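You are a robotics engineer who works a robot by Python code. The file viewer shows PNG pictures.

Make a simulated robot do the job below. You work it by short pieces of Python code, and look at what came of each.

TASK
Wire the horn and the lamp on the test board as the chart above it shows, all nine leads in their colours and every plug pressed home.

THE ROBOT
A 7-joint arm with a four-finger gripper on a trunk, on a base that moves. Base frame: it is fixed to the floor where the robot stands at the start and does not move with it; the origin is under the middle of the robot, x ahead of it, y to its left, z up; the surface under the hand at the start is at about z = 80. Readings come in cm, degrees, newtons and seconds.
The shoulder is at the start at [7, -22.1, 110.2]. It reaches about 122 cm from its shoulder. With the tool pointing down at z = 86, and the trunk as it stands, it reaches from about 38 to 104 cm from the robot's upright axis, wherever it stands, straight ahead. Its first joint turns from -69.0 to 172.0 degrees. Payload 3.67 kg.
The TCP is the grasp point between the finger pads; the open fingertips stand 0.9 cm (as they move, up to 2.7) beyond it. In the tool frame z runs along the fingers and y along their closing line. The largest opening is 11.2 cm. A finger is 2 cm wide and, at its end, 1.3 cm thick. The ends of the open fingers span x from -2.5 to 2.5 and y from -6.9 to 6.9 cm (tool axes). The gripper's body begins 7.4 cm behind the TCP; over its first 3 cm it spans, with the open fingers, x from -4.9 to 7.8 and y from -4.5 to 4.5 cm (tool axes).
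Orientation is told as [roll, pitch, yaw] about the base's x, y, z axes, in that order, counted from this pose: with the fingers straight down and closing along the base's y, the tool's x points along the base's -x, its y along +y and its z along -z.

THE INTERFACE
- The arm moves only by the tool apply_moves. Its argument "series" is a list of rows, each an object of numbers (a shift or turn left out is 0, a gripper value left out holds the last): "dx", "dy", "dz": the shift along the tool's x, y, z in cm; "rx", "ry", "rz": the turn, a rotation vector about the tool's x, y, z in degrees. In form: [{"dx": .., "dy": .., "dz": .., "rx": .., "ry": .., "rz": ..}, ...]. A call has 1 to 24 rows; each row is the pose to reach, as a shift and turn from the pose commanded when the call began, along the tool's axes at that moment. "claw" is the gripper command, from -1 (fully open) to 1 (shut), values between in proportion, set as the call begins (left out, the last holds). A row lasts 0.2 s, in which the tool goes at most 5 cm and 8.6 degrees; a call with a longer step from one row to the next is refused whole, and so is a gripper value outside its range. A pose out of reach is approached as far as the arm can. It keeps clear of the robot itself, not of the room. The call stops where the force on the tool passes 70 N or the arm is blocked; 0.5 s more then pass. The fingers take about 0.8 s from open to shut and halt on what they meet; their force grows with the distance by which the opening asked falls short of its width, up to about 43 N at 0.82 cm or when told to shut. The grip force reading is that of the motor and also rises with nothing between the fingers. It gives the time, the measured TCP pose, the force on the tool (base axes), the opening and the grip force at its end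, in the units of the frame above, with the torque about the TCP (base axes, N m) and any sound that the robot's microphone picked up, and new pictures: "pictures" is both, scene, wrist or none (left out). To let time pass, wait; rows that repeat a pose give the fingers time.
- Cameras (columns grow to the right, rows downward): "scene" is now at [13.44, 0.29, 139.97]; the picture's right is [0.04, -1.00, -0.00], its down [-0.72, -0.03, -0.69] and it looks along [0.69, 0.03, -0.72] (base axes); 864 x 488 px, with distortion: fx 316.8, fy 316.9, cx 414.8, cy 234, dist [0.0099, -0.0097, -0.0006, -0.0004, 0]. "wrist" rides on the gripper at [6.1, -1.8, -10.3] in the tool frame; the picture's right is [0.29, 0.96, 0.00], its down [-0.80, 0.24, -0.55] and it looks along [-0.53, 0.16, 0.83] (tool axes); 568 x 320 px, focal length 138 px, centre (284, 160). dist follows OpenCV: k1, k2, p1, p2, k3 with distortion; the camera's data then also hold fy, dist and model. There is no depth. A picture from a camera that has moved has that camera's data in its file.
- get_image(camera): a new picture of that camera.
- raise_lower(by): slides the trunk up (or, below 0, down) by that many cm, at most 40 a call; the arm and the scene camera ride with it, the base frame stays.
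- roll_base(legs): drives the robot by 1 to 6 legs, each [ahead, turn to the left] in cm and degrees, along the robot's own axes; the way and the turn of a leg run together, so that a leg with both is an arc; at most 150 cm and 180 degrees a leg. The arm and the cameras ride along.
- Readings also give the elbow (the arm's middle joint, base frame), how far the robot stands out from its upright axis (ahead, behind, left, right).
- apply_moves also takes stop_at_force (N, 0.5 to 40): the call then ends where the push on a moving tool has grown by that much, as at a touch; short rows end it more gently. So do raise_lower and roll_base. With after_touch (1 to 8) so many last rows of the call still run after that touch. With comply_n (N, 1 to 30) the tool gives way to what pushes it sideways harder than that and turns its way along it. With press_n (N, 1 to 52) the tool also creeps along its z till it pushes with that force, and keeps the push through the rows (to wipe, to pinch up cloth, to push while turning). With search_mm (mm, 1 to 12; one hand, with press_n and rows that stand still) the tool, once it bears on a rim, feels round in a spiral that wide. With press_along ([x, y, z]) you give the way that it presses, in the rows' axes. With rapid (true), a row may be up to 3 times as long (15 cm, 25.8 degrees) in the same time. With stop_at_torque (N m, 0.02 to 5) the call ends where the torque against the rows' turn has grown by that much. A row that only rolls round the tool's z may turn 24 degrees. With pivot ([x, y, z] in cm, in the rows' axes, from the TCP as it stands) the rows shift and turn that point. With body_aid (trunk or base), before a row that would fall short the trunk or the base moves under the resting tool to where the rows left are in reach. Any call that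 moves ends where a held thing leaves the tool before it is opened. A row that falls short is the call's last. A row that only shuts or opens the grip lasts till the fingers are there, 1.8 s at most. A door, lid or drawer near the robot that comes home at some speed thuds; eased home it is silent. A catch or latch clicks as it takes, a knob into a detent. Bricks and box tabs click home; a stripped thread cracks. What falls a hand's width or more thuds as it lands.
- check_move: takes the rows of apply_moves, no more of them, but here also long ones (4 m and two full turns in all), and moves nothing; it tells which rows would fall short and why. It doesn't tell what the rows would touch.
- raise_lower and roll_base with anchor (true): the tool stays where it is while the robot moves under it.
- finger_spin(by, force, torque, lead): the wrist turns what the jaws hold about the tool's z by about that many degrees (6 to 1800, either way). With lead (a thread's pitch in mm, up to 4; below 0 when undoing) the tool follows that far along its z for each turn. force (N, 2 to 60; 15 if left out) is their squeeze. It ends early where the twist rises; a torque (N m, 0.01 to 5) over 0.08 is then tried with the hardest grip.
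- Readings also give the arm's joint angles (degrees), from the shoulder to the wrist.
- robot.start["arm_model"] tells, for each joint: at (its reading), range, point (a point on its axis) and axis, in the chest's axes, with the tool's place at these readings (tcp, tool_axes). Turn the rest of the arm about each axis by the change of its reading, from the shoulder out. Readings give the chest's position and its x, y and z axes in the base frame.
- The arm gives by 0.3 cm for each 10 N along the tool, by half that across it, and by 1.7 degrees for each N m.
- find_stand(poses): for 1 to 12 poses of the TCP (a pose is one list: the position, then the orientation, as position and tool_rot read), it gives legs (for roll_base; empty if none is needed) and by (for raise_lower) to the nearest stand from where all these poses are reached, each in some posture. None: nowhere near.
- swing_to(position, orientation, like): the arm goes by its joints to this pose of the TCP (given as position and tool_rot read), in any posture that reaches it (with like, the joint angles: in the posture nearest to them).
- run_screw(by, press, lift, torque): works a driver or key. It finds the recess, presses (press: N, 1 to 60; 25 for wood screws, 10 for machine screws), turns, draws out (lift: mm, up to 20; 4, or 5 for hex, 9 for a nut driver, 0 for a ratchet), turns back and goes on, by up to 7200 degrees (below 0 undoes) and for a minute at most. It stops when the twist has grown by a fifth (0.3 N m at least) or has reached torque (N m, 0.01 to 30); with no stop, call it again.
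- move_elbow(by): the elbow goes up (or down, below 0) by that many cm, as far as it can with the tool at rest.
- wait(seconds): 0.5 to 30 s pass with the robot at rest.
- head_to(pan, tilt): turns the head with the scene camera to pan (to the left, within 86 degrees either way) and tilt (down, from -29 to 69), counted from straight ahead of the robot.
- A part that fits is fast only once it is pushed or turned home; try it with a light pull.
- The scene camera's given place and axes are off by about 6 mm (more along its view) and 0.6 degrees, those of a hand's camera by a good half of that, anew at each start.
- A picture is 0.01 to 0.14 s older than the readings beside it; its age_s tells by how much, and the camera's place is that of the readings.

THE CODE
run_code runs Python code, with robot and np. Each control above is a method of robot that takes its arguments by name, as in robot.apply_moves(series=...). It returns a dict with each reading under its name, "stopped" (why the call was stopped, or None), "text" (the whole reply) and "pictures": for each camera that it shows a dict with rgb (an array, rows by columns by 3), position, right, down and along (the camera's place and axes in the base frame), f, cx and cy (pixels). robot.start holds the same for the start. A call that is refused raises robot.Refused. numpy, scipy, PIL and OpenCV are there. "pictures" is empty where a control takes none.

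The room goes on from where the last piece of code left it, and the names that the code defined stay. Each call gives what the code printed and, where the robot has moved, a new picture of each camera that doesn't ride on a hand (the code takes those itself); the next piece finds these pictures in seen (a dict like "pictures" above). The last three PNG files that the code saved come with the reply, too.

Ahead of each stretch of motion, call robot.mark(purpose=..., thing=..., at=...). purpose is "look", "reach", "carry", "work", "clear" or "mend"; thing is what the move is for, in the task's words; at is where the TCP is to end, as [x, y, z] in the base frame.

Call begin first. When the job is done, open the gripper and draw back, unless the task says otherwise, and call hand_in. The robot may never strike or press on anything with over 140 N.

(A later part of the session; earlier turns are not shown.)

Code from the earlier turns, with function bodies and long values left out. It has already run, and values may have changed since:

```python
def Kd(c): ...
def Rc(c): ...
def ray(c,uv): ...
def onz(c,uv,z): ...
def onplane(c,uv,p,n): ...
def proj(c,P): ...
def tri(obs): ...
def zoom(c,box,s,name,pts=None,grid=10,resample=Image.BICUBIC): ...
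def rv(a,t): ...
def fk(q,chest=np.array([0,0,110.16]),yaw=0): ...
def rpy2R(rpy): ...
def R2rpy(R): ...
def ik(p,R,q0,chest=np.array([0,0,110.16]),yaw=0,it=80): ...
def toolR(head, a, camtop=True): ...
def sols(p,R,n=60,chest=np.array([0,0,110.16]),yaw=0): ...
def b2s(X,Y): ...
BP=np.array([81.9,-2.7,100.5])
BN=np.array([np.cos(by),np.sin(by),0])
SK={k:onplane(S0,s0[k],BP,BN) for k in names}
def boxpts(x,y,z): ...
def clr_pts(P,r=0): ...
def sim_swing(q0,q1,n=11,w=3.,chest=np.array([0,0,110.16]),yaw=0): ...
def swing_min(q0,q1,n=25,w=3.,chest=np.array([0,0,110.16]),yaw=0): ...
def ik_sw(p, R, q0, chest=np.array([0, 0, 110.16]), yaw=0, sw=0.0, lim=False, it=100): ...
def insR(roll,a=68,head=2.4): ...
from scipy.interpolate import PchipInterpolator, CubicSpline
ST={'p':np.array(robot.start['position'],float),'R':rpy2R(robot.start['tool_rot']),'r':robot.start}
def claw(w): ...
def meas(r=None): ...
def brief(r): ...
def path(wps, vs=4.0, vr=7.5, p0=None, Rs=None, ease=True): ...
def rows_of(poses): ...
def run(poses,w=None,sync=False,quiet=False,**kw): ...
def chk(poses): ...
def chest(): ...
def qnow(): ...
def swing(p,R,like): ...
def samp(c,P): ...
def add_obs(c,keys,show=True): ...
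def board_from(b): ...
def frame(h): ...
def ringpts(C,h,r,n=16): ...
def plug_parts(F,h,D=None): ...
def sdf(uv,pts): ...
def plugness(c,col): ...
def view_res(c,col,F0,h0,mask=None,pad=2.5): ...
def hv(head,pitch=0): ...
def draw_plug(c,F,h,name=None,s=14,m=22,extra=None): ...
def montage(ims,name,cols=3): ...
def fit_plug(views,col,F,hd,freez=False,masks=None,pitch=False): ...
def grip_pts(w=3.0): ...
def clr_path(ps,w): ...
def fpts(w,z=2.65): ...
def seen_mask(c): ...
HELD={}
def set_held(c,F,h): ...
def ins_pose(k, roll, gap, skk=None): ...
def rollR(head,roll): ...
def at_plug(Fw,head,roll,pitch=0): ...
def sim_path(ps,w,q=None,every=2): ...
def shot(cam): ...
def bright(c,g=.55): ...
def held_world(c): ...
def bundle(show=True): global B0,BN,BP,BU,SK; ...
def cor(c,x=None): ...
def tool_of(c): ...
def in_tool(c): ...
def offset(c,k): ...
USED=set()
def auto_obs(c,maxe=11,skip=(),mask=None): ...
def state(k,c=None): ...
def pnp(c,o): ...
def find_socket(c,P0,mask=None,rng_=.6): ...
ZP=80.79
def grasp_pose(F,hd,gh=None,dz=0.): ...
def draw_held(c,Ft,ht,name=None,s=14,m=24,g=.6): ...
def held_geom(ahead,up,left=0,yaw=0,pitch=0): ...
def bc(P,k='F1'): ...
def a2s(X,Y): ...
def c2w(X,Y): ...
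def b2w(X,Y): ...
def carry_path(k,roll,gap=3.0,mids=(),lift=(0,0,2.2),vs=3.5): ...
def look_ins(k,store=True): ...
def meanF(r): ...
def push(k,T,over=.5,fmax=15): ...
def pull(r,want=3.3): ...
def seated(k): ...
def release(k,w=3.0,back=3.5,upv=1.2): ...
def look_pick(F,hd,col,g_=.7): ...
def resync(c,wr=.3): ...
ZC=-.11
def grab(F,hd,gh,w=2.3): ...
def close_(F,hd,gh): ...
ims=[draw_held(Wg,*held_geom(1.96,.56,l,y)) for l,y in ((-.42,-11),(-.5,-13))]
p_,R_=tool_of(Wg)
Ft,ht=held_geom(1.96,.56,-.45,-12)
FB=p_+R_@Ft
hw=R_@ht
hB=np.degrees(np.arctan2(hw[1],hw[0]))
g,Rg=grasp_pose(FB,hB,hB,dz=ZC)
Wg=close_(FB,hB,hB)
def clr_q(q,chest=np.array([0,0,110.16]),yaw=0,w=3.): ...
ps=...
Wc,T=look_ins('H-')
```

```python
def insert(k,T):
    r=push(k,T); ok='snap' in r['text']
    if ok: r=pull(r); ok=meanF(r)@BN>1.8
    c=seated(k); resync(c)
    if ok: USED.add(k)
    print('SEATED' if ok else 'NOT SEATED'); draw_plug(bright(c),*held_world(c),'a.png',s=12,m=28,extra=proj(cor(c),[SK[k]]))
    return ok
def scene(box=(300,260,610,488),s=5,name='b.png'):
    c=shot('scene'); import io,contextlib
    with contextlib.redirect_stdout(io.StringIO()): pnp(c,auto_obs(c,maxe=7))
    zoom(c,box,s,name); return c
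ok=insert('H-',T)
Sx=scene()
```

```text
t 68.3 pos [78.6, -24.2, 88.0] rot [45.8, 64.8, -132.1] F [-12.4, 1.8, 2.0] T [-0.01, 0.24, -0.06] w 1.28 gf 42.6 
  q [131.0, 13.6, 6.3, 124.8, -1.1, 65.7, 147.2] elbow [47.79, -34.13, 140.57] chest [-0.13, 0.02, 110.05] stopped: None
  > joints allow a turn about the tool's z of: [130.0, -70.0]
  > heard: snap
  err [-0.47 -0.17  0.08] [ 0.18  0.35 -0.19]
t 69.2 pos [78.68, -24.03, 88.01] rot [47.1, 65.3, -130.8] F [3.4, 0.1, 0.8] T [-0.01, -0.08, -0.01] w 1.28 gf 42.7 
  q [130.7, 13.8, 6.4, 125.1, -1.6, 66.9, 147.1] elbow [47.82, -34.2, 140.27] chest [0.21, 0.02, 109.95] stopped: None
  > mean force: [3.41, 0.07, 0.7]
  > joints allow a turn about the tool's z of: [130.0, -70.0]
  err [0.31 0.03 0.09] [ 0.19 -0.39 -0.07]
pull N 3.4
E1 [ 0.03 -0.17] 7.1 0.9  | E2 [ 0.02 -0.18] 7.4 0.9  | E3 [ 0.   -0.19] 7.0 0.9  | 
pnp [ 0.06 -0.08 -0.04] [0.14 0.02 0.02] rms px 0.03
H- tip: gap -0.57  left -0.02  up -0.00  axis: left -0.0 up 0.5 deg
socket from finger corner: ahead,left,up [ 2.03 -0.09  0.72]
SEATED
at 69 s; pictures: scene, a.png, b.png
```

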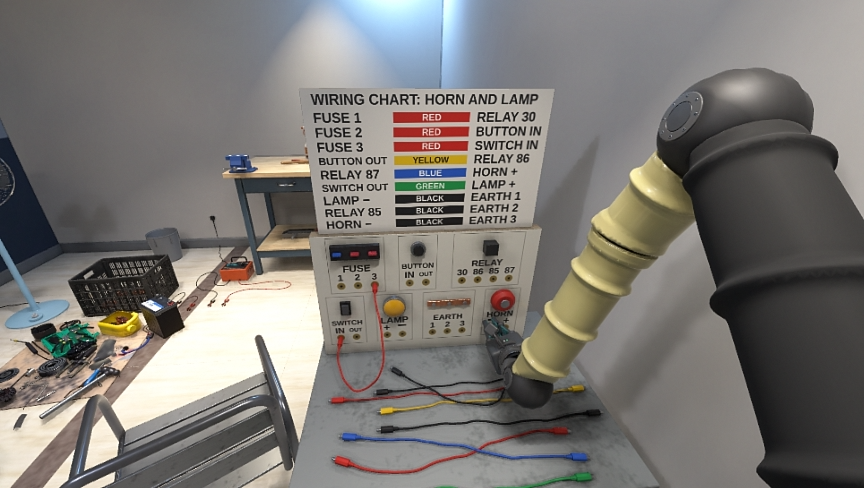

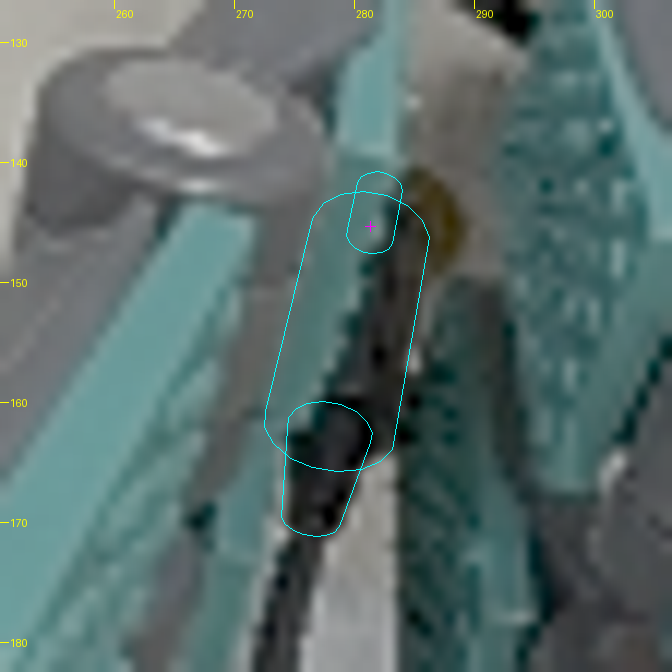

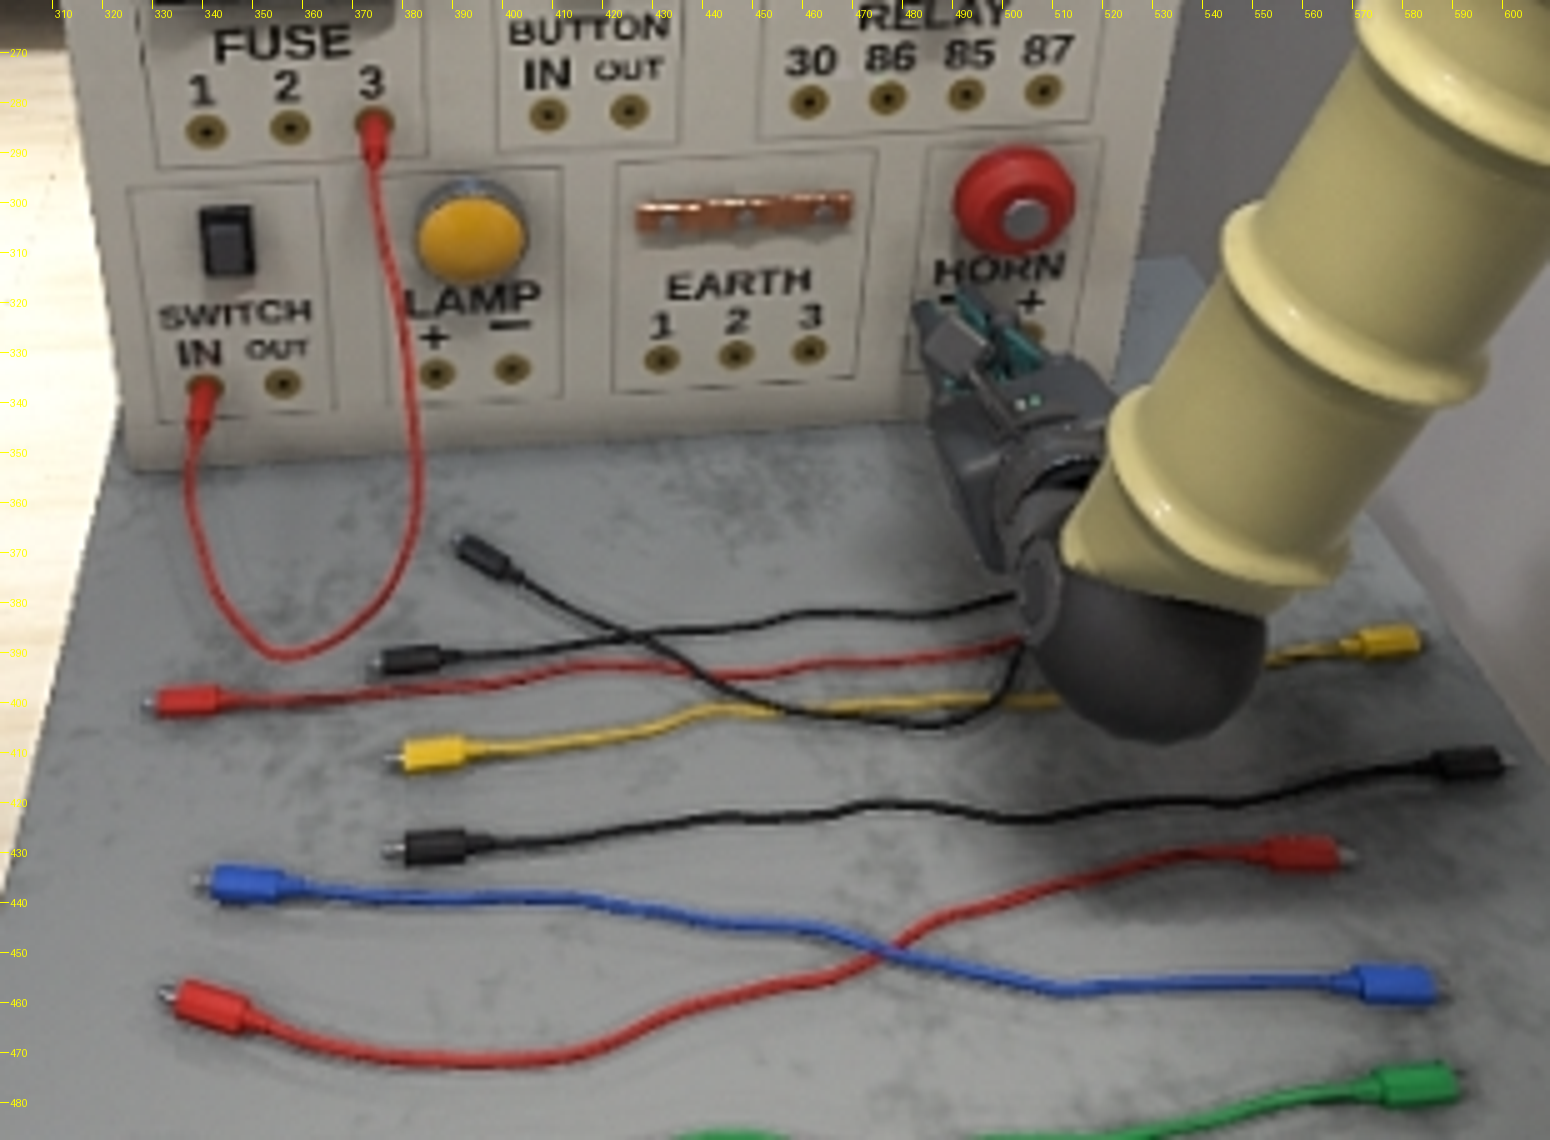

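```python
def find_plug(c,col,front,rear):
    F0=onz(cor(c),front,ZP); B_=onz(cor(c),rear,ZP); hd=np.degrees(np.arctan2(*(F0-B_)[1::-1]))
    F,hd=fit_plug([c],col,F0,hd); print(col,F,round(hd,1)); draw_plug(c,F,hv(hd),'c.png',s=12,m=28); return F,hd
FB,hB=find_plug(Sx,'blk',(391.5,367.5),(400,373))
g,Rg=grasp_pose(FB,hB)
for sw in (0,10,20,30):
    q,ok=ik_sw(g,Rg,qnow(),chest(),sw=sw); print(sw,q.round(0),ok,fk(q,chest())[2][3].round(0))
ps=path([(ST['p']+[-7,2,3],ST['R']),(g+[-4,-4,6],rollR(hB-10,-5)),(g+[-.8,-.8,3.5],Rg),(g+[0,0,1.6],Rg),(g,Rg)],vs=4.2)
sim_path(ps,3.2,every=3); chk(ps)
```

```text
blk [74.28  1.99 80.79] 52.1
0 [126.  -4.   3. 121. -48.  70. 184.] True [ 51. -18. 137.]
10 [125.   4.   8. 121. -50.  63. 177.] True [ 52. -26. 137.]
20 [123.  13.  14. 121. -51.  56. 171.] True [ 52. -33. 135.]
30 [121.  21.  20. 121. -51.  49. 164.] True [ 51. -39. 132.]
0 [ 76.5 -23.8  88.9] [133.  14.   6. 128.  -1.  68. 147.] True grip [ 4.8  1.4 24.1] arm [10.1 19.1 11.4] elb [ 47. -34. 142.]
3 [ 69.8 -17.9  90.8] [136.  15.   8. 137. -11.  68. 148.] True grip [ 6.8  8.4 27.3] arm [12.4 25.5 10. ] elb [ 45. -35. 144.]
6 [68.1 -6.9 89.8] [132.  17.  14. 134. -30.  61. 154.] True grip [ 6.1  9.5 34.3] arm [11.2 24.2  9. ] elb [ 46. -36. 141.]
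9 [72.  -0.9 84.8] [123.  19.  19. 122. -51.  49. 166.] True grip [ 1.5  5.2 38.5] arm [ 6.1 17.2  7.3] elb [ 51. -38. 134.]
10 [72.  -0.9 83.4] [121.  19.  19. 121. -51.  50. 165.] True grip [ 0.   5.2 38.5] arm [ 4.7 17.5  7.5] elb [ 51. -38. 133.]
11 rows: every row is in reach
at 69 s; pictures: scene, c.png
```

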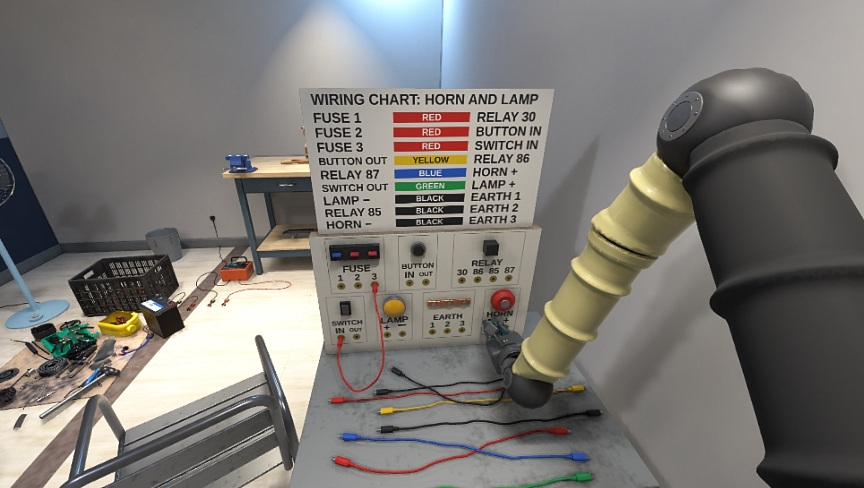

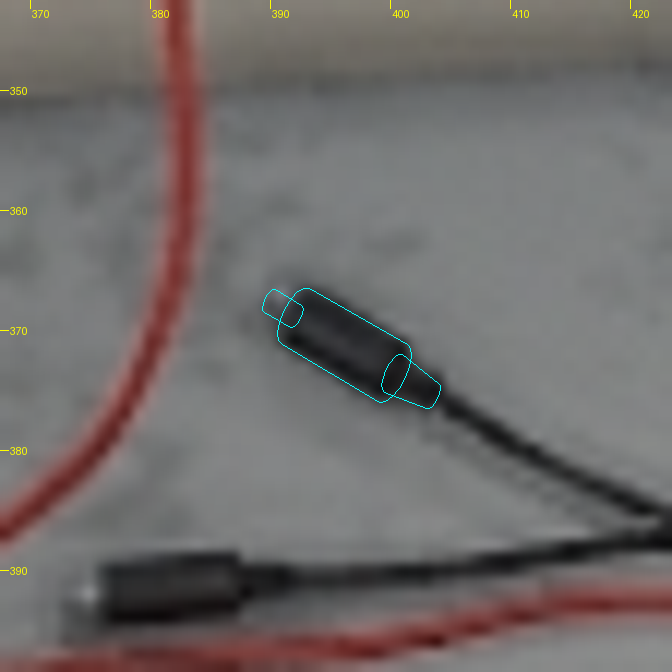

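```python
QA=[130,-8,0,120,-50,70,-165]; QB=[130,5,10,120,60,70,160]
def plan_switch(pret,Rret,pre,Rpre,fam,sw,w=3.2,show=False):
    q1,_=ik(pret,Rret,qnow(),chest()); q0=np.array(QA if fam=='A' else QB,float)
    hd=np.degrees(np.arctan2(Rpre[1,2],Rpre[0,2])); q0[4]=-hd
    q2,ok=ik_sw(pre,Rpre,q0,chest(),sw=sw)
    print('from',q1.round(0),'to',q2.round(0),ok,'elbow',fk(q2,chest())[2][3].round(0),'clear',swing_min(q1,q2,30,w,chest()).round(1))
    P=np.array([np.vstack([grip_pts(w)@fk(q,chest())[1].T+fk(q,chest())[0]]) for q in np.linspace(q1,q2,30)]).reshape(-1,3)
    print('  gripper sweeps',P.min(0).round(1),P.max(0).round(1))
    if show: sim_swing(q1,q2,w=w,chest=chest())
    return q2
p0=ST['p'].copy(); R=ST['R']
pret=p0+[-11,1,8]; Rret=rollR(8,-35)
pre=g+[-7,-7,11]; Rpre=rollR(hB+5,12)
q2=plan_switch(pret,Rret,pre,Rpre,'A',-10)
ps2=path([(g+[-1,-1,4],Rg),(g+[0,0,1.6],Rg),(g,Rg)],p0=pre,Rs=Rpre); sim_path(ps2,3.2,q=q2)
```

```text
from [143.   6.   3. 142.   2.  75. 137.] to [ 139.   -5.   -9.  131.  -66.   78. -155.] True elbow [ 44. -18. 147.] clear [ 8.7  8.1 17.8]
  gripper sweeps [ 53.4 -28.1  88.9] [ 73.7  -3.8 107.6]
0 [66.1 -6.8 93.6] [ 138.   -6.   -8.  130.  -63.   78. -156.] True grip [ 9.7 10.1 32.2] arm [14.8 19.4 22.9] elb [ 44. -17. 146.]
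2 [69.8 -3.2 89.4] [ 133.  -10.   -4.  126.  -52.   76. -164.] True grip [ 5.9  6.2 36.1] arm [10.7 17.7 23.4] elb [ 47. -13. 142.]
4 [72.  -0.9 84.6] [ 127.  -12.   -3.  122.  -46.   76. -169.] True grip [ 1.2  5.2 38.5] arm [ 5.8 17.3 23.4] elb [ 50. -11. 138.]
5 [72.  -0.9 83.4] [ 126.  -12.   -3.  121.  -46.   76. -170.] True grip [ 0.   5.2 38.5] arm [ 4.7 17.5 23.4] elb [ 50. -11. 137.]
at 69 s; pictures: none, as the robot has not moved
```

```python
def release_to(k,pret,Rret,w=3.0):
    p0=ST['p'].copy(); R=ST['R']
    robot.mark(purpose='clear',thing='plug in '+k,at=np.array(pret).tolist())
    ps=[(p0,R)]+path([(p0-BN*2.4+R[:,0]*1.0,R),(pret,Rret)],vs=3.8)
    c=robot.check_move(series=rows_of(ps))
    if 'every row' not in c['text']: print(c['text']); return None
    return run(ps,w=w)
pret=p0+[-9,1,8]
r=release_to('H-',pret,Rret,3.2)
if r:
    q2,ok=ik_sw(pre,Rpre,q2,chest(),sw=-14); m=swing_min(qnow(),q2,30,3.2,chest()); print(q2,m)
    robot.mark(purpose='reach',thing='black lead, second plug',at=g.tolist())
    if m.min()>3: r=swing(pre,Rpre,q2)
    ps=path([(g+[-1,-1,4],Rg),(g+[0,0,1.6],Rg)]); chk(ps+[(g,Rg)])
    Sx=scene()
```

```text
t 71.2 pos [69.41, -23.19, 95.73] rot [67.3, 51.5, -109.9] F [0.1, 0.7, -1.0] T [0.0, 0.0, -0.03] w 3.15 gf 0.0 
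  q [142.0, 5.9, 2.3, 139.2, 1.5, 73.3, 137.2] elbow [41.9, -27.09, 148.67] chest [-0.03, 0.04, 110.12] stopped: None
  > joints allow a turn about the tool's z of: [110.0, -40.0]
  err [-0.17 -0.13 -0.2 ] [-0.06  0.05  0.19]
[ 138.31   -8.72  -10.9   130.29  -65.3    81.81 -152.99] [ 8.64  6.55 18.23]
t 79.2 pos [64.83, -8.04, 94.27] rot [-36.2, 69.4, -157.3] F [0.0, -0.3, -0.6] T [0.01, -0.03, 0.0] w 3.15 gf 0.1 
  q [138.1, -9.6, -11.3, 130.5, -64.7, 82.8, -152.8] elbow [43.82, -13.97, 146.0] chest [-0.03, 0.04, 110.13] stopped: None
6 rows: every row is in reach
at 79 s; pictures: scene, b.png
```

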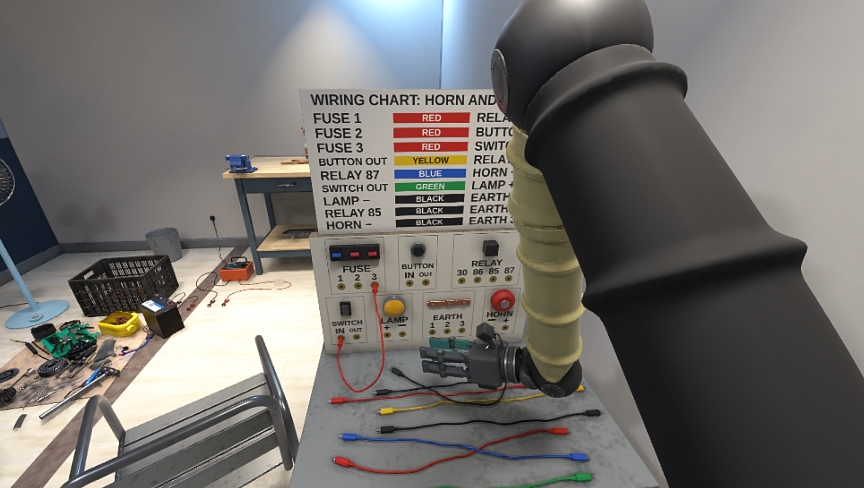

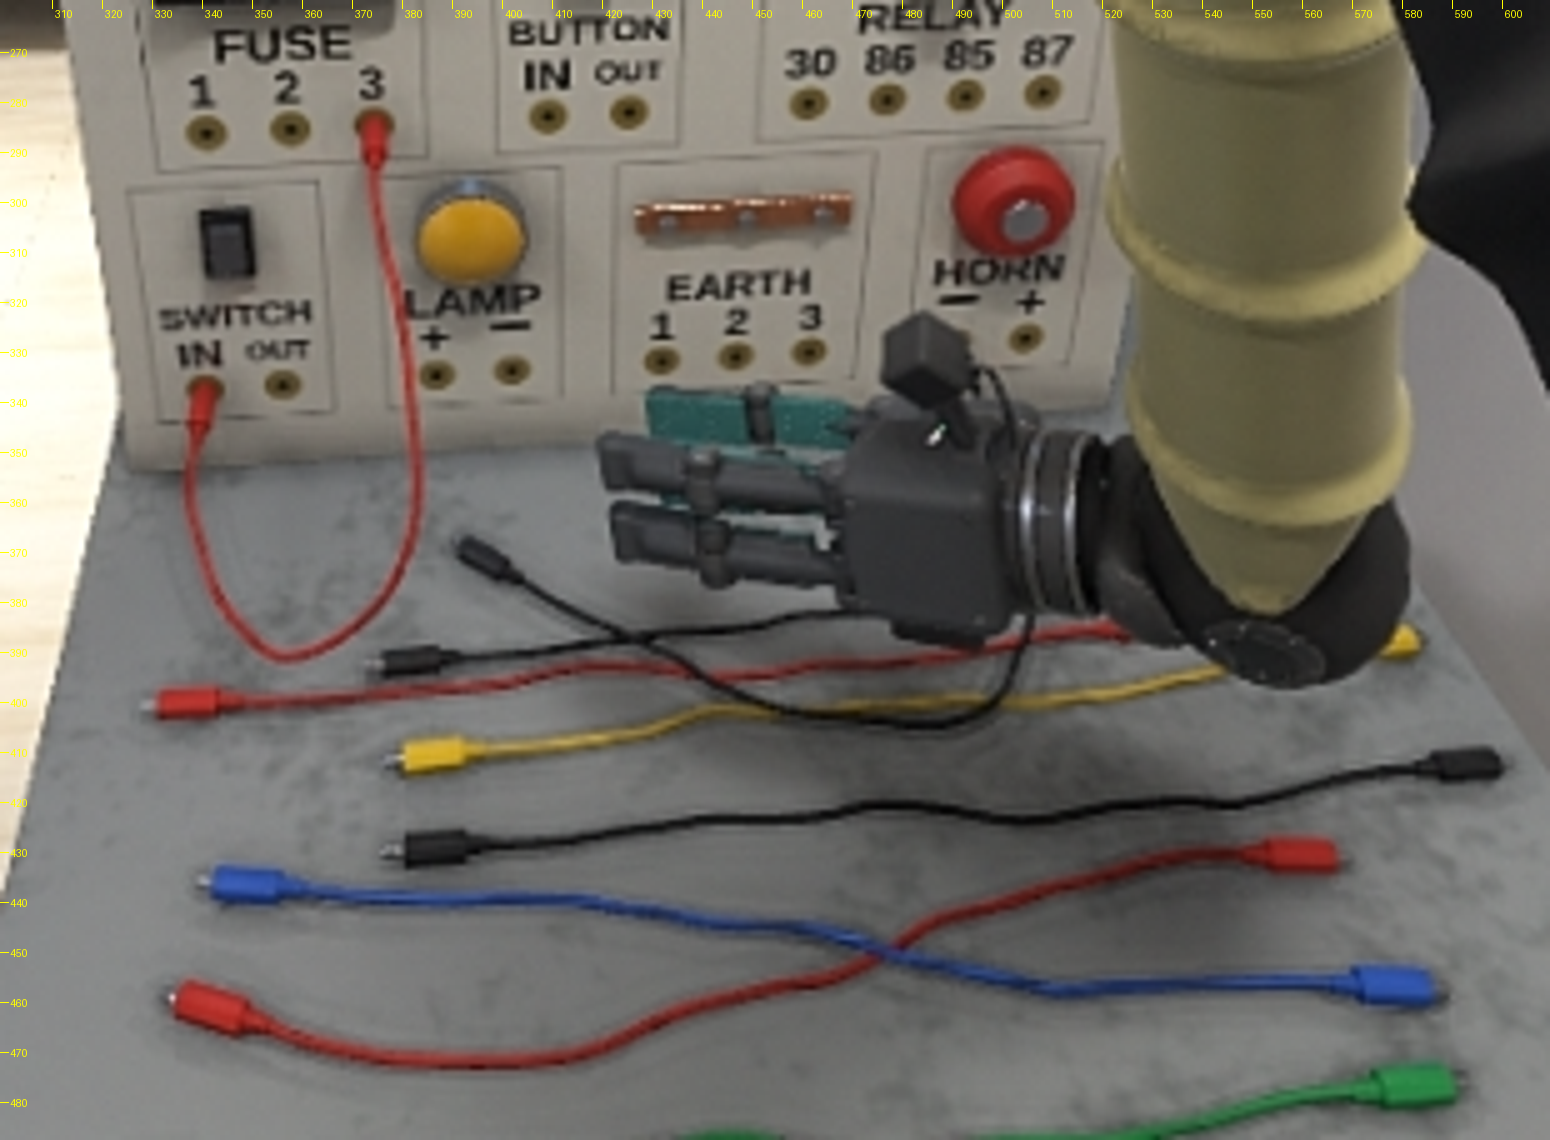

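```python
r=run(ps)
Wp,FB,hB=look_pick(FB,hB,'blk')
```

```text
t 80.8 pos [72.03, -0.88, 84.99] rot [-0.1, 73.0, -128.0] F [-1.0, -0.7, 0.5] T [0.01, -0.03, 0.0] w 3.15 gf 0.0 
  q [127.2, -16.6, -5.3, 121.4, -44.9, 78.9, -165.6] elbow [48.99, -7.58, 137.74] chest [-0.04, 0.04, 110.12] stopped: None
  > joints allow a turn about the tool's z of: [360.0, 0.0]
  err [ 0.03  0.05 -0.01] [ 0.02  0.02 -0.04]
SOUT [0.09 0.03] 10.8 1.0  | L+ [0.03 0.06] 8.8 0.9  | L- [0.01 0.07] 8.5 1.0  | E1 [-0.04  0.1 ] 7.1 1.0  | E2 [-0.05  0.11] 7.2 1.0  | E3 [-0.07  0.12] 6.1 1.0  | 
pnp [0.03 0.03 0.14] [ 0.07 -0.06  0.15] rms px 0.02
plug [74.34  1.89 80.79] 52.1 moved [ 0.07 -0.1  -0.  ]
tool-cmd [ 0.03  0.03 -0.13] read-cmd [ 0.03  0.05 -0.01]
at 81 s; pictures: scene, a.png
```

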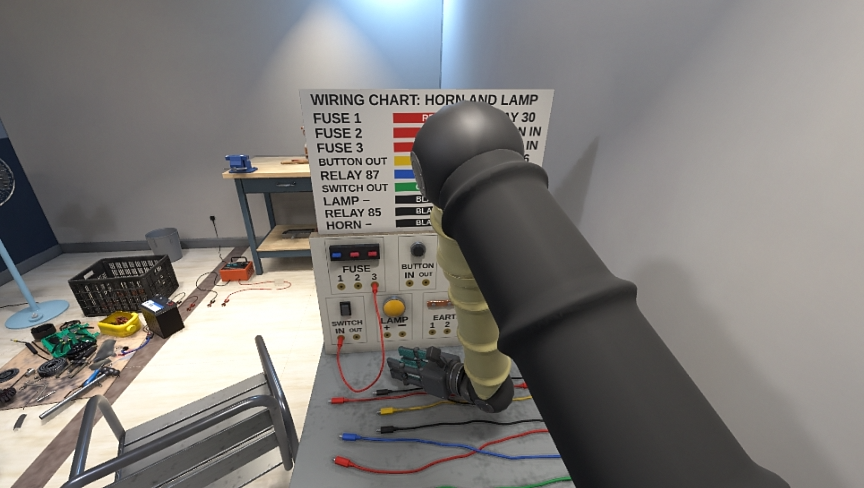

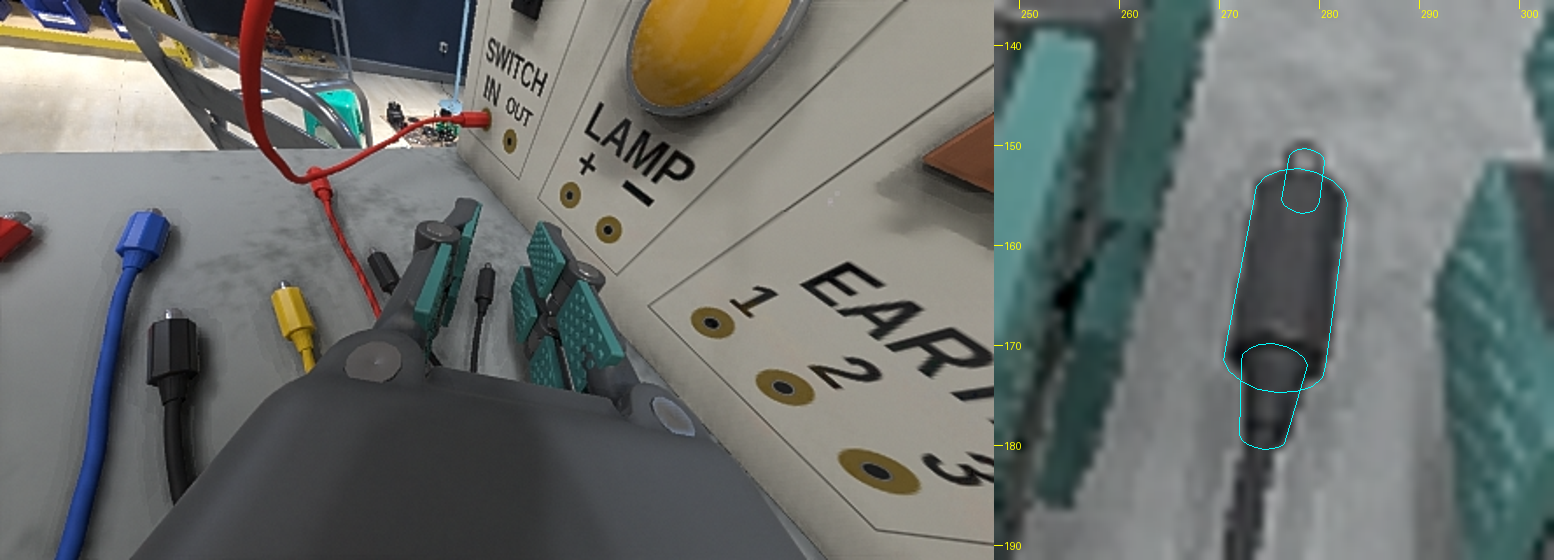

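```python
ST['p']=ST['p']*.5+.5*(.7*tool_of(Wp)[0]+.3*meas()[0])
Wg=grab(FB,hB,hB)
```

```text
t 82.1 pos [72.14, -0.96, 83.21] rot [-0.2, 73.0, -128.0] F [-0.9, 0.0, 0.7] T [0.0, -0.05, -0.02] w 2.31 gf 0.2 
  q [125.4, -16.1, -5.3, 120.6, -44.7, 79.2, -166.8] elbow [49.85, -7.79, 136.28] chest [-0.02, 0.05, 110.07] stopped: None
  > joints allow a turn about the tool's z of: [360.0, 0.0]
  err [ 0.08  0.07 -0.08] [0.04 0.05 0.13]
t 82.7 pos [72.15, -0.97, 83.19] rot [-0.2, 73.0, -128.1] F [0.6, -1.0, 0.2] T [-0.02, -0.03, 0.01] w 1.27 gf 43.1 
  q [125.3, -16.0, -5.3, 120.6, -44.7, 79.2, -166.8] elbow [49.76, -7.96, 135.98] chest [-0.03, 0.04, 110.07] stopped: None
  > mean force: [0.14, -0.24, -0.05]
  > joints allow a turn about the tool's z of: [360.0, 0.0]
  err [ 0.09  0.06 -0.1 ] [0.04 0.05 0.03]
SOUT [ 0.16 -0.06] 9.1 1.0  | L+ [ 0.1  -0.04] 7.8 1.0  | L- [ 0.06 -0.04] 6.9 1.0  | E1 [-0.01 -0.02] 6.5 1.0  | E2 [-0.05 -0.02] 6.1 1.0  | E3 [-0.09 -0.01] 5.8 1.0  | 
pnp [0.12 0.   0.09] [ 0.09 -0.03  0.03] rms px 0.02
corner [73.23  0.48 80.05] tool-cmd [-0.02 -0.02 -0.03] ahead 1.80 up 0.74
at 83 s; pictures: scene, a.png
```

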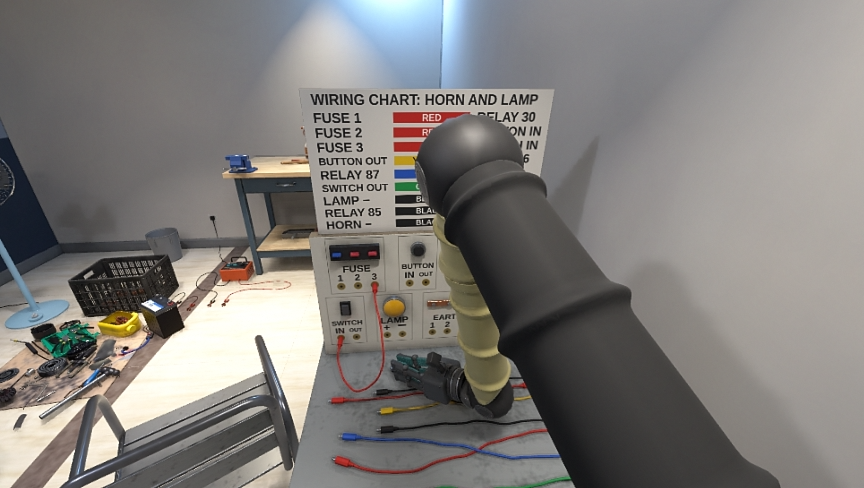

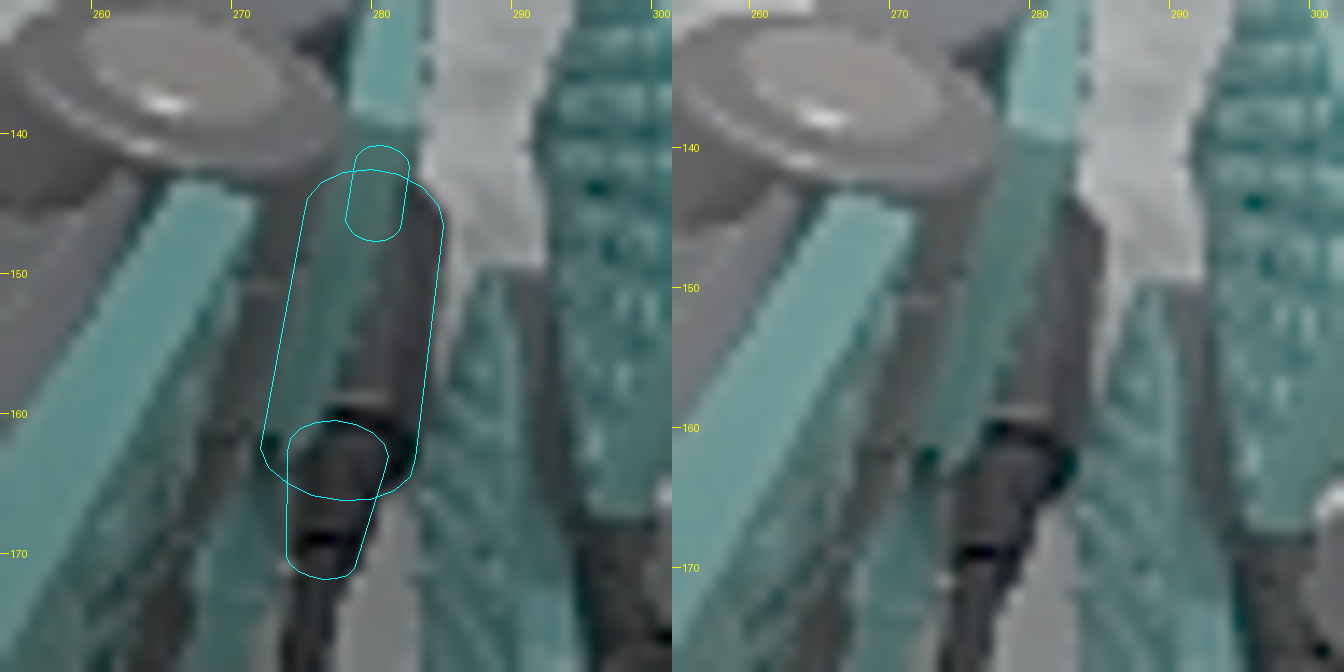

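```python
def carry(k,roll,thing,**kw):
    ps,Rin=carry_path(k,roll,**kw); q=qnow(); m=np.ones(3)*99; el=[]; j7=[]
    for p_,R_ in ps[1:]:
        q,ok=ik(p_,R_,q,chest()); a,b=clr_q(q,chest(),0,1.3); m=np.minimum(m,np.minimum(a,b)); el.append(fk(q,chest())[2][3][1]); j7.append(q[6])
    print(len(ps),'rows; clear',m.round(1),'elbow y',round(min(el)),round(max(el)),'j7',round(min(j7)),round(max(j7)),'end',q.round(0))
    c=chk(ps+[ins_pose(k,roll,-.6)])
    if 'every row' not in c['text'] or m.min()<1.5: return None,None
    robot.mark(purpose='carry',thing=thing,at=ps[-1][0].tolist())
    r=run(ps)
    return look_ins(k)
HELD['F'],HELD['h']=held_geom(1.87,.74,.02)
Wc,T=carry('E3',22,'black lead, plug for EARTH 3',mids=[([75,-6,85],30,14)],lift=(-.2,-.5,2.2))
```

```text
10 rows; clear [ 2.8  3.5 23.4] elbow y -19 -9 j7 -164 -154 end [ 131.   -3.   -1.  128.   -8.   72. -154.]
11 rows: every row is in reach
t 85.2 pos [75.6, -17.83, 87.81] rot [-53.9, 62.2, 132.0] F [-0.6, -0.3, 0.4] T [0.01, 0.0, 0.01] w 1.27 gf 43.1 
  q [131.3, -7.0, -2.8, 128.5, -7.7, 72.1, -149.7] elbow [48.43, -15.85, 141.29] chest [0.02, 0.01, 109.93] stopped: None
  > joints allow a turn about the tool's z of: [360.0, -20.0]
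  err [ 0.14 -0.   -0.  ] [0.13 0.24 0.18]
SOUT [-0.17  0.09] 9.2 1.0  | L+ [-0.11  0.07] 7.7 1.0  | L- [-0.08  0.05] 6.4 1.0  | E1 [-0.04  0.05] 8.8 1.0  | H+ [-0.08  0.02] 7.4 1.0  | 
pnp [0.   0.01 0.05] [-0.04 -0.11 -0.08] rms px 0.04
E3 tip: gap 2.27  left 0.08  up 0.03  axis: left 0.2 up -0.2 deg
at 85 s; pictures: scene, a.png
```

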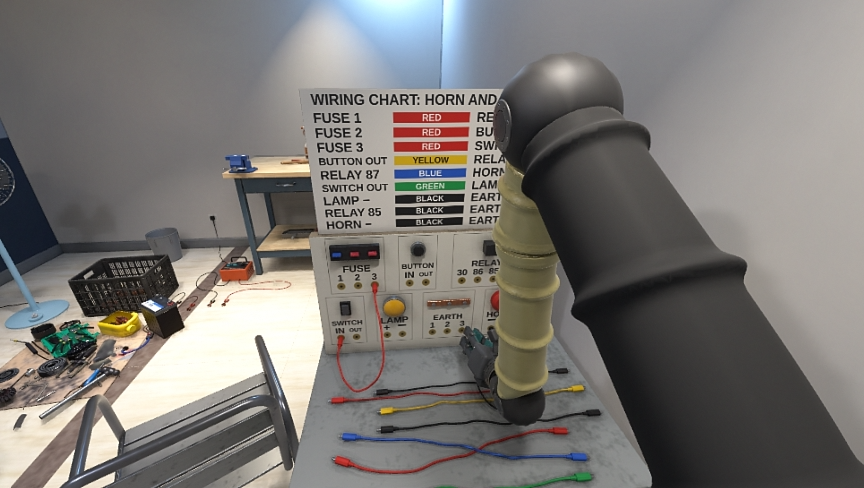

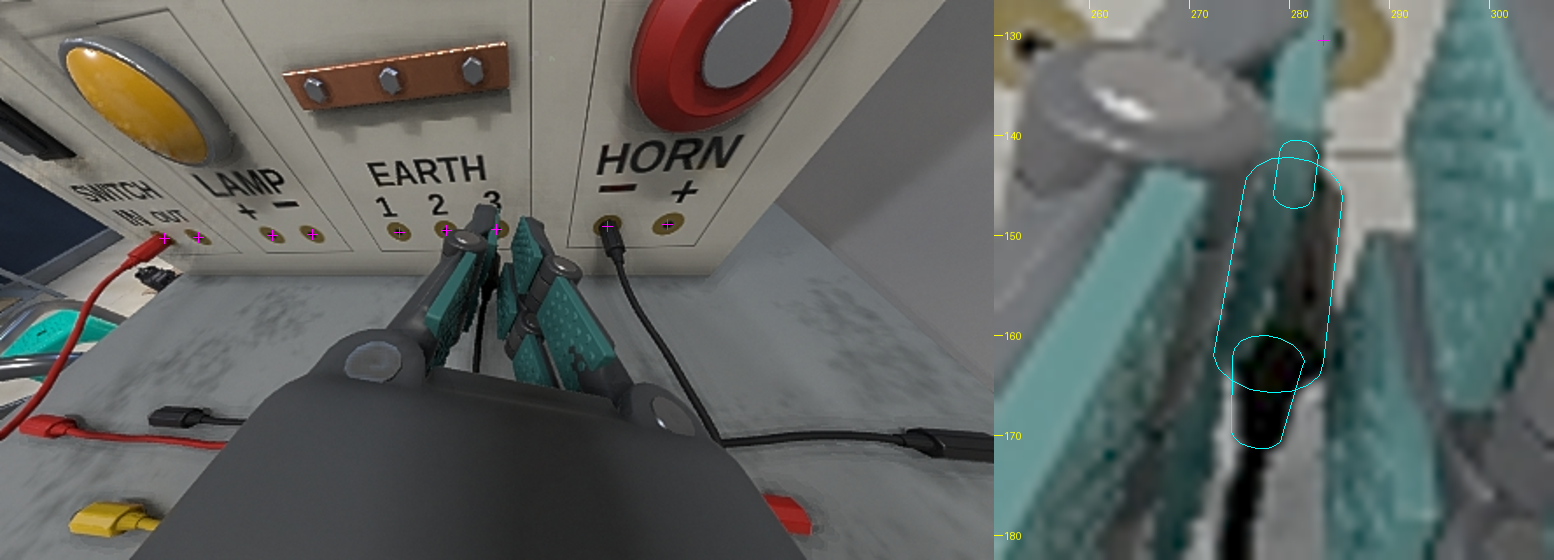

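```python
ok=insert('E3',T)
Sx=scene()
```

```text
t 88.3 pos [78.27, -17.9, 87.92] rot [-53.8, 62.1, 132.3] F [-12.1, 1.3, 1.9] T [0.05, 0.27, 0.18] w 1.27 gf 42.0 
  q [130.7, -7.0, -3.2, 124.7, -8.4, 68.9, -148.8] elbow [48.57, -16.12, 141.1] chest [-0.07, 0.0, 110.09] stopped: None
  > joints allow a turn about the tool's z of: [360.0, -20.0]
  > heard: snap
  err [-0.66 -0.14  0.14] [0.17 0.35 0.39]
t 89.2 pos [78.24, -17.87, 87.88] rot [-54.6, 62.5, 131.3] F [1.2, 1.4, 1.1] T [-0.01, -0.04, 0.01] w 1.27 gf 43.1 
  q [130.5, -7.3, -3.1, 124.9, -7.7, 69.8, -148.9] elbow [48.77, -15.78, 140.86] chest [0.02, 0.03, 110.14] stopped: None
  > mean force: [1.39, 0.98, 0.56]
  > joints allow a turn about the tool's z of: [360.0, -20.0]
  err [-0.   -0.08  0.1 ] [ 0.12 -0.2   0.1 ]
pull N 1.4
SOUT [0.08 0.02] 11.1 0.9  | L+ [ 0.06 -0.  ] 7.8 1.0  | L- [0.04 0.01] 7.3 1.0  | E1 [ 0. -0.] 8.8 1.0  | E2 [-0.02 -0.01] 8.2 0.6  | H+ [-0.1  0. ] 7.3 1.0  | 
pnp [-0.04 -0.01  0.09] [ 0.    0.   -0.01] rms px 0.04
E3 tip: gap -0.62  left 0.02  up 0.01  axis: left 0.1 up 0.2 deg
socket from finger corner: ahead,left,up [ 1.95 -0.    0.74]
NOT SEATED
at 89 s; pictures: scene, a.png, b.png
```

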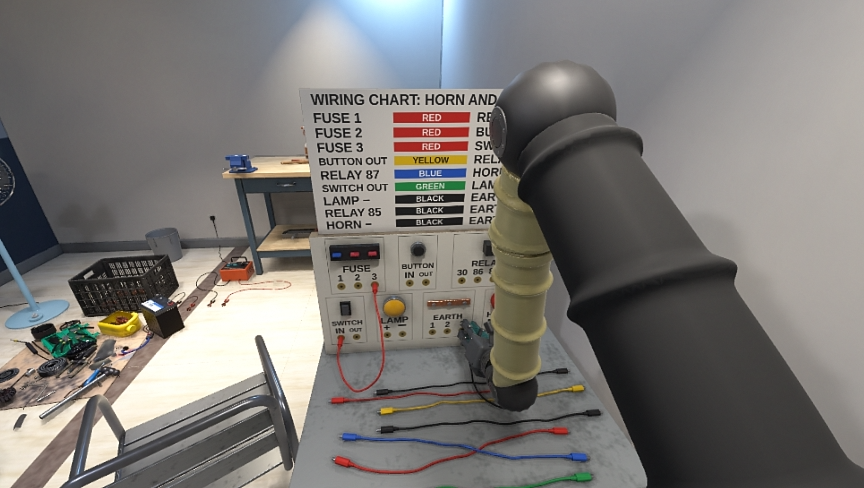

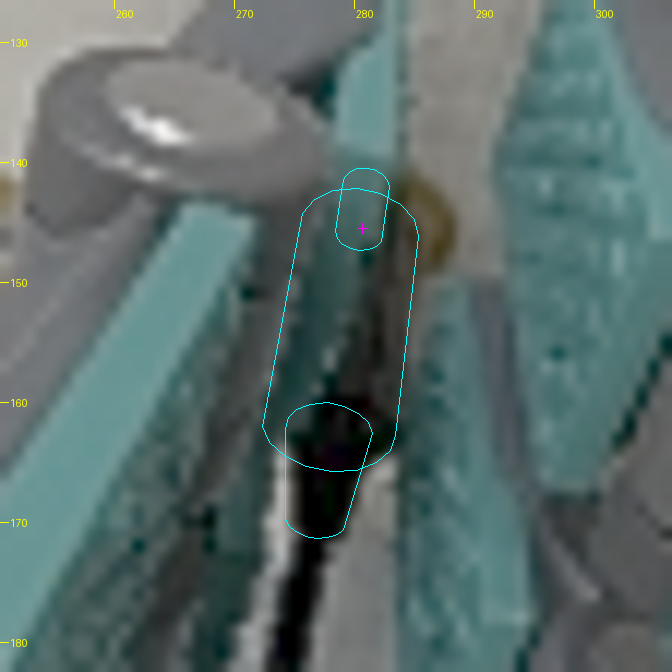

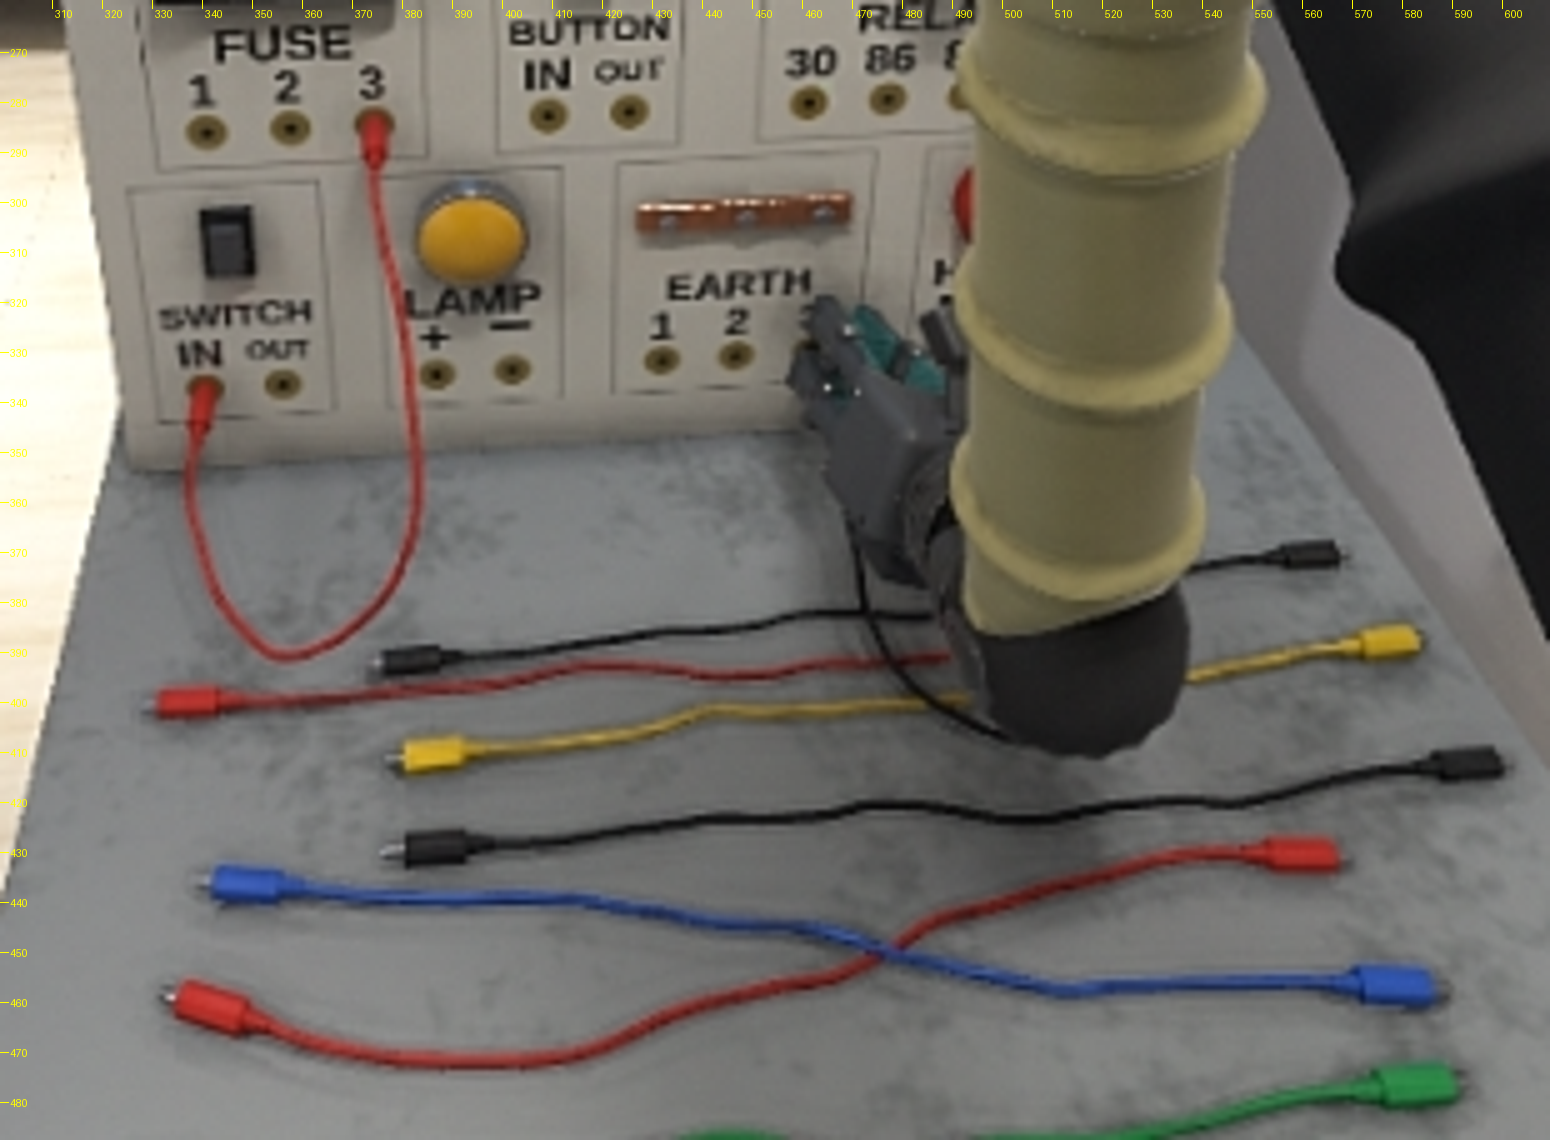

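```python
r=run([(ST['p']-BN*.1,ST['R'])]*3); print(meanF(r)@BN)
c=seated('E3'); resync(c); USED.add('E3')
def curve3d(cs,ps,cw,pw):
    pw=np.array(pw,float); t=np.r_[0,np.cumsum(np.linalg.norm(np.diff(pw,axis=0),axis=1))]; dense=PchipInterpolator(t,pw)(np.linspace(0,t[-1],400))
    out=[]
    for uv in ps:
        o,v=ray(cor(cs),uv); D=np.arange(50,110,.1); P=o+D[:,None]*v; k=(P[:,2]>80.2)&((P-BP)@BN<-1); P=P[k]
        d=np.linalg.norm(proj(cor(cw),P)[:,None]-dense[None],axis=2).min(1); i=d.argmin(); out.append(P[i]); print(uv,P[i].round(1),round(d[i],1))
    return np.array(out)
RL=curve3d(Sx,[(381,330),(383,350),(382,367),(377,378),(368,386),(356,391),(346,385),(340,372),(337.5,357)],Wp,np.array([(258,0),(250,80),(262,140),(280,170),(300,181),(340,168),(400,130),(440,120),(460,119)])/1.75)
FB,hB=fit_plug([Sx,Wp],'blk',*find_plug(Sx,'blk',(376,391.5),(387.5,391))); print(FB,hB)
for uv in [(370,398),(380,397.3),(390,397),(400,395.5),(410,393.3)]: print(onz(cor(Sx),uv,80.35))
```

```text
t 89.9 pos [78.23, -17.88, 87.87] rot [-55.0, 62.6, 131.0] F [4.5, 3.0, 1.1] T [0.07, -0.15, 0.05] w 1.27 gf 42.8 
  q [130.4, -7.2, -3.2, 124.9, -7.8, 70.1, -148.9] elbow [48.77, -15.6, 140.48] chest [0.04, 0.04, 110.14] stopped: None
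  > mean force: [4.78, 2.83, 0.56]
  > joints allow a turn about the tool's z of: [360.0, -20.0]
  err [ 0.   -0.13  0.04] [ 0.16 -0.4   0.15]
4.895218120351011
SOUT [-0.46  0.  ] 12.3 1.0 REJ | L+ [-0.38 -0.02] 8.2 1.0  | L- [-0.35 -0.01] 7.3 1.0  | E1 [-0.29 -0.01] 9.3 1.0  | E2 [-0.28 -0.03] 8.6 0.7  | H+ [-0.18 -0.01] 7.9 1.0  | 
pnp [-0.23  0.   -0.06] [ 0.01 -0.06 -0.01] rms px 0.05
E3 tip: gap -0.61  left 0.02  up 0.01  axis: left 0.2 up 0.3 deg
socket from finger corner: ahead,left,up [ 1.96 -0.    0.74]
(381, 330) [76.7  4.5 91.1] 52.6
(383, 350) [71.3  3.8 90. ] 0.3
(382, 367) [67.7  3.9 88.5] 0.3
(377, 378) [64.8  4.8 88.5] 0.3
(368, 386) [64.7  6.9 86.4] 0.1
(356, 391) [65.7  9.7 83.9] 0.1
(346, 385) [68.  12.3 83.1] 0.2
(340, 372) [71. 14. 84.] 0.3
(337.5, 357) [74.7 15.2 85. ] 0.2
blk [67.63  5.54 80.79] 92.5
[67.84  5.53 80.79] 91.51285717360564
[66.63  6.91 80.35]
[66.7   4.65 80.35]
[66.67  2.38 80.35]
[66.95  0.1  80.35]
[67.42 -2.21 80.35]
at 90 s; pictures: scene, c.png
```

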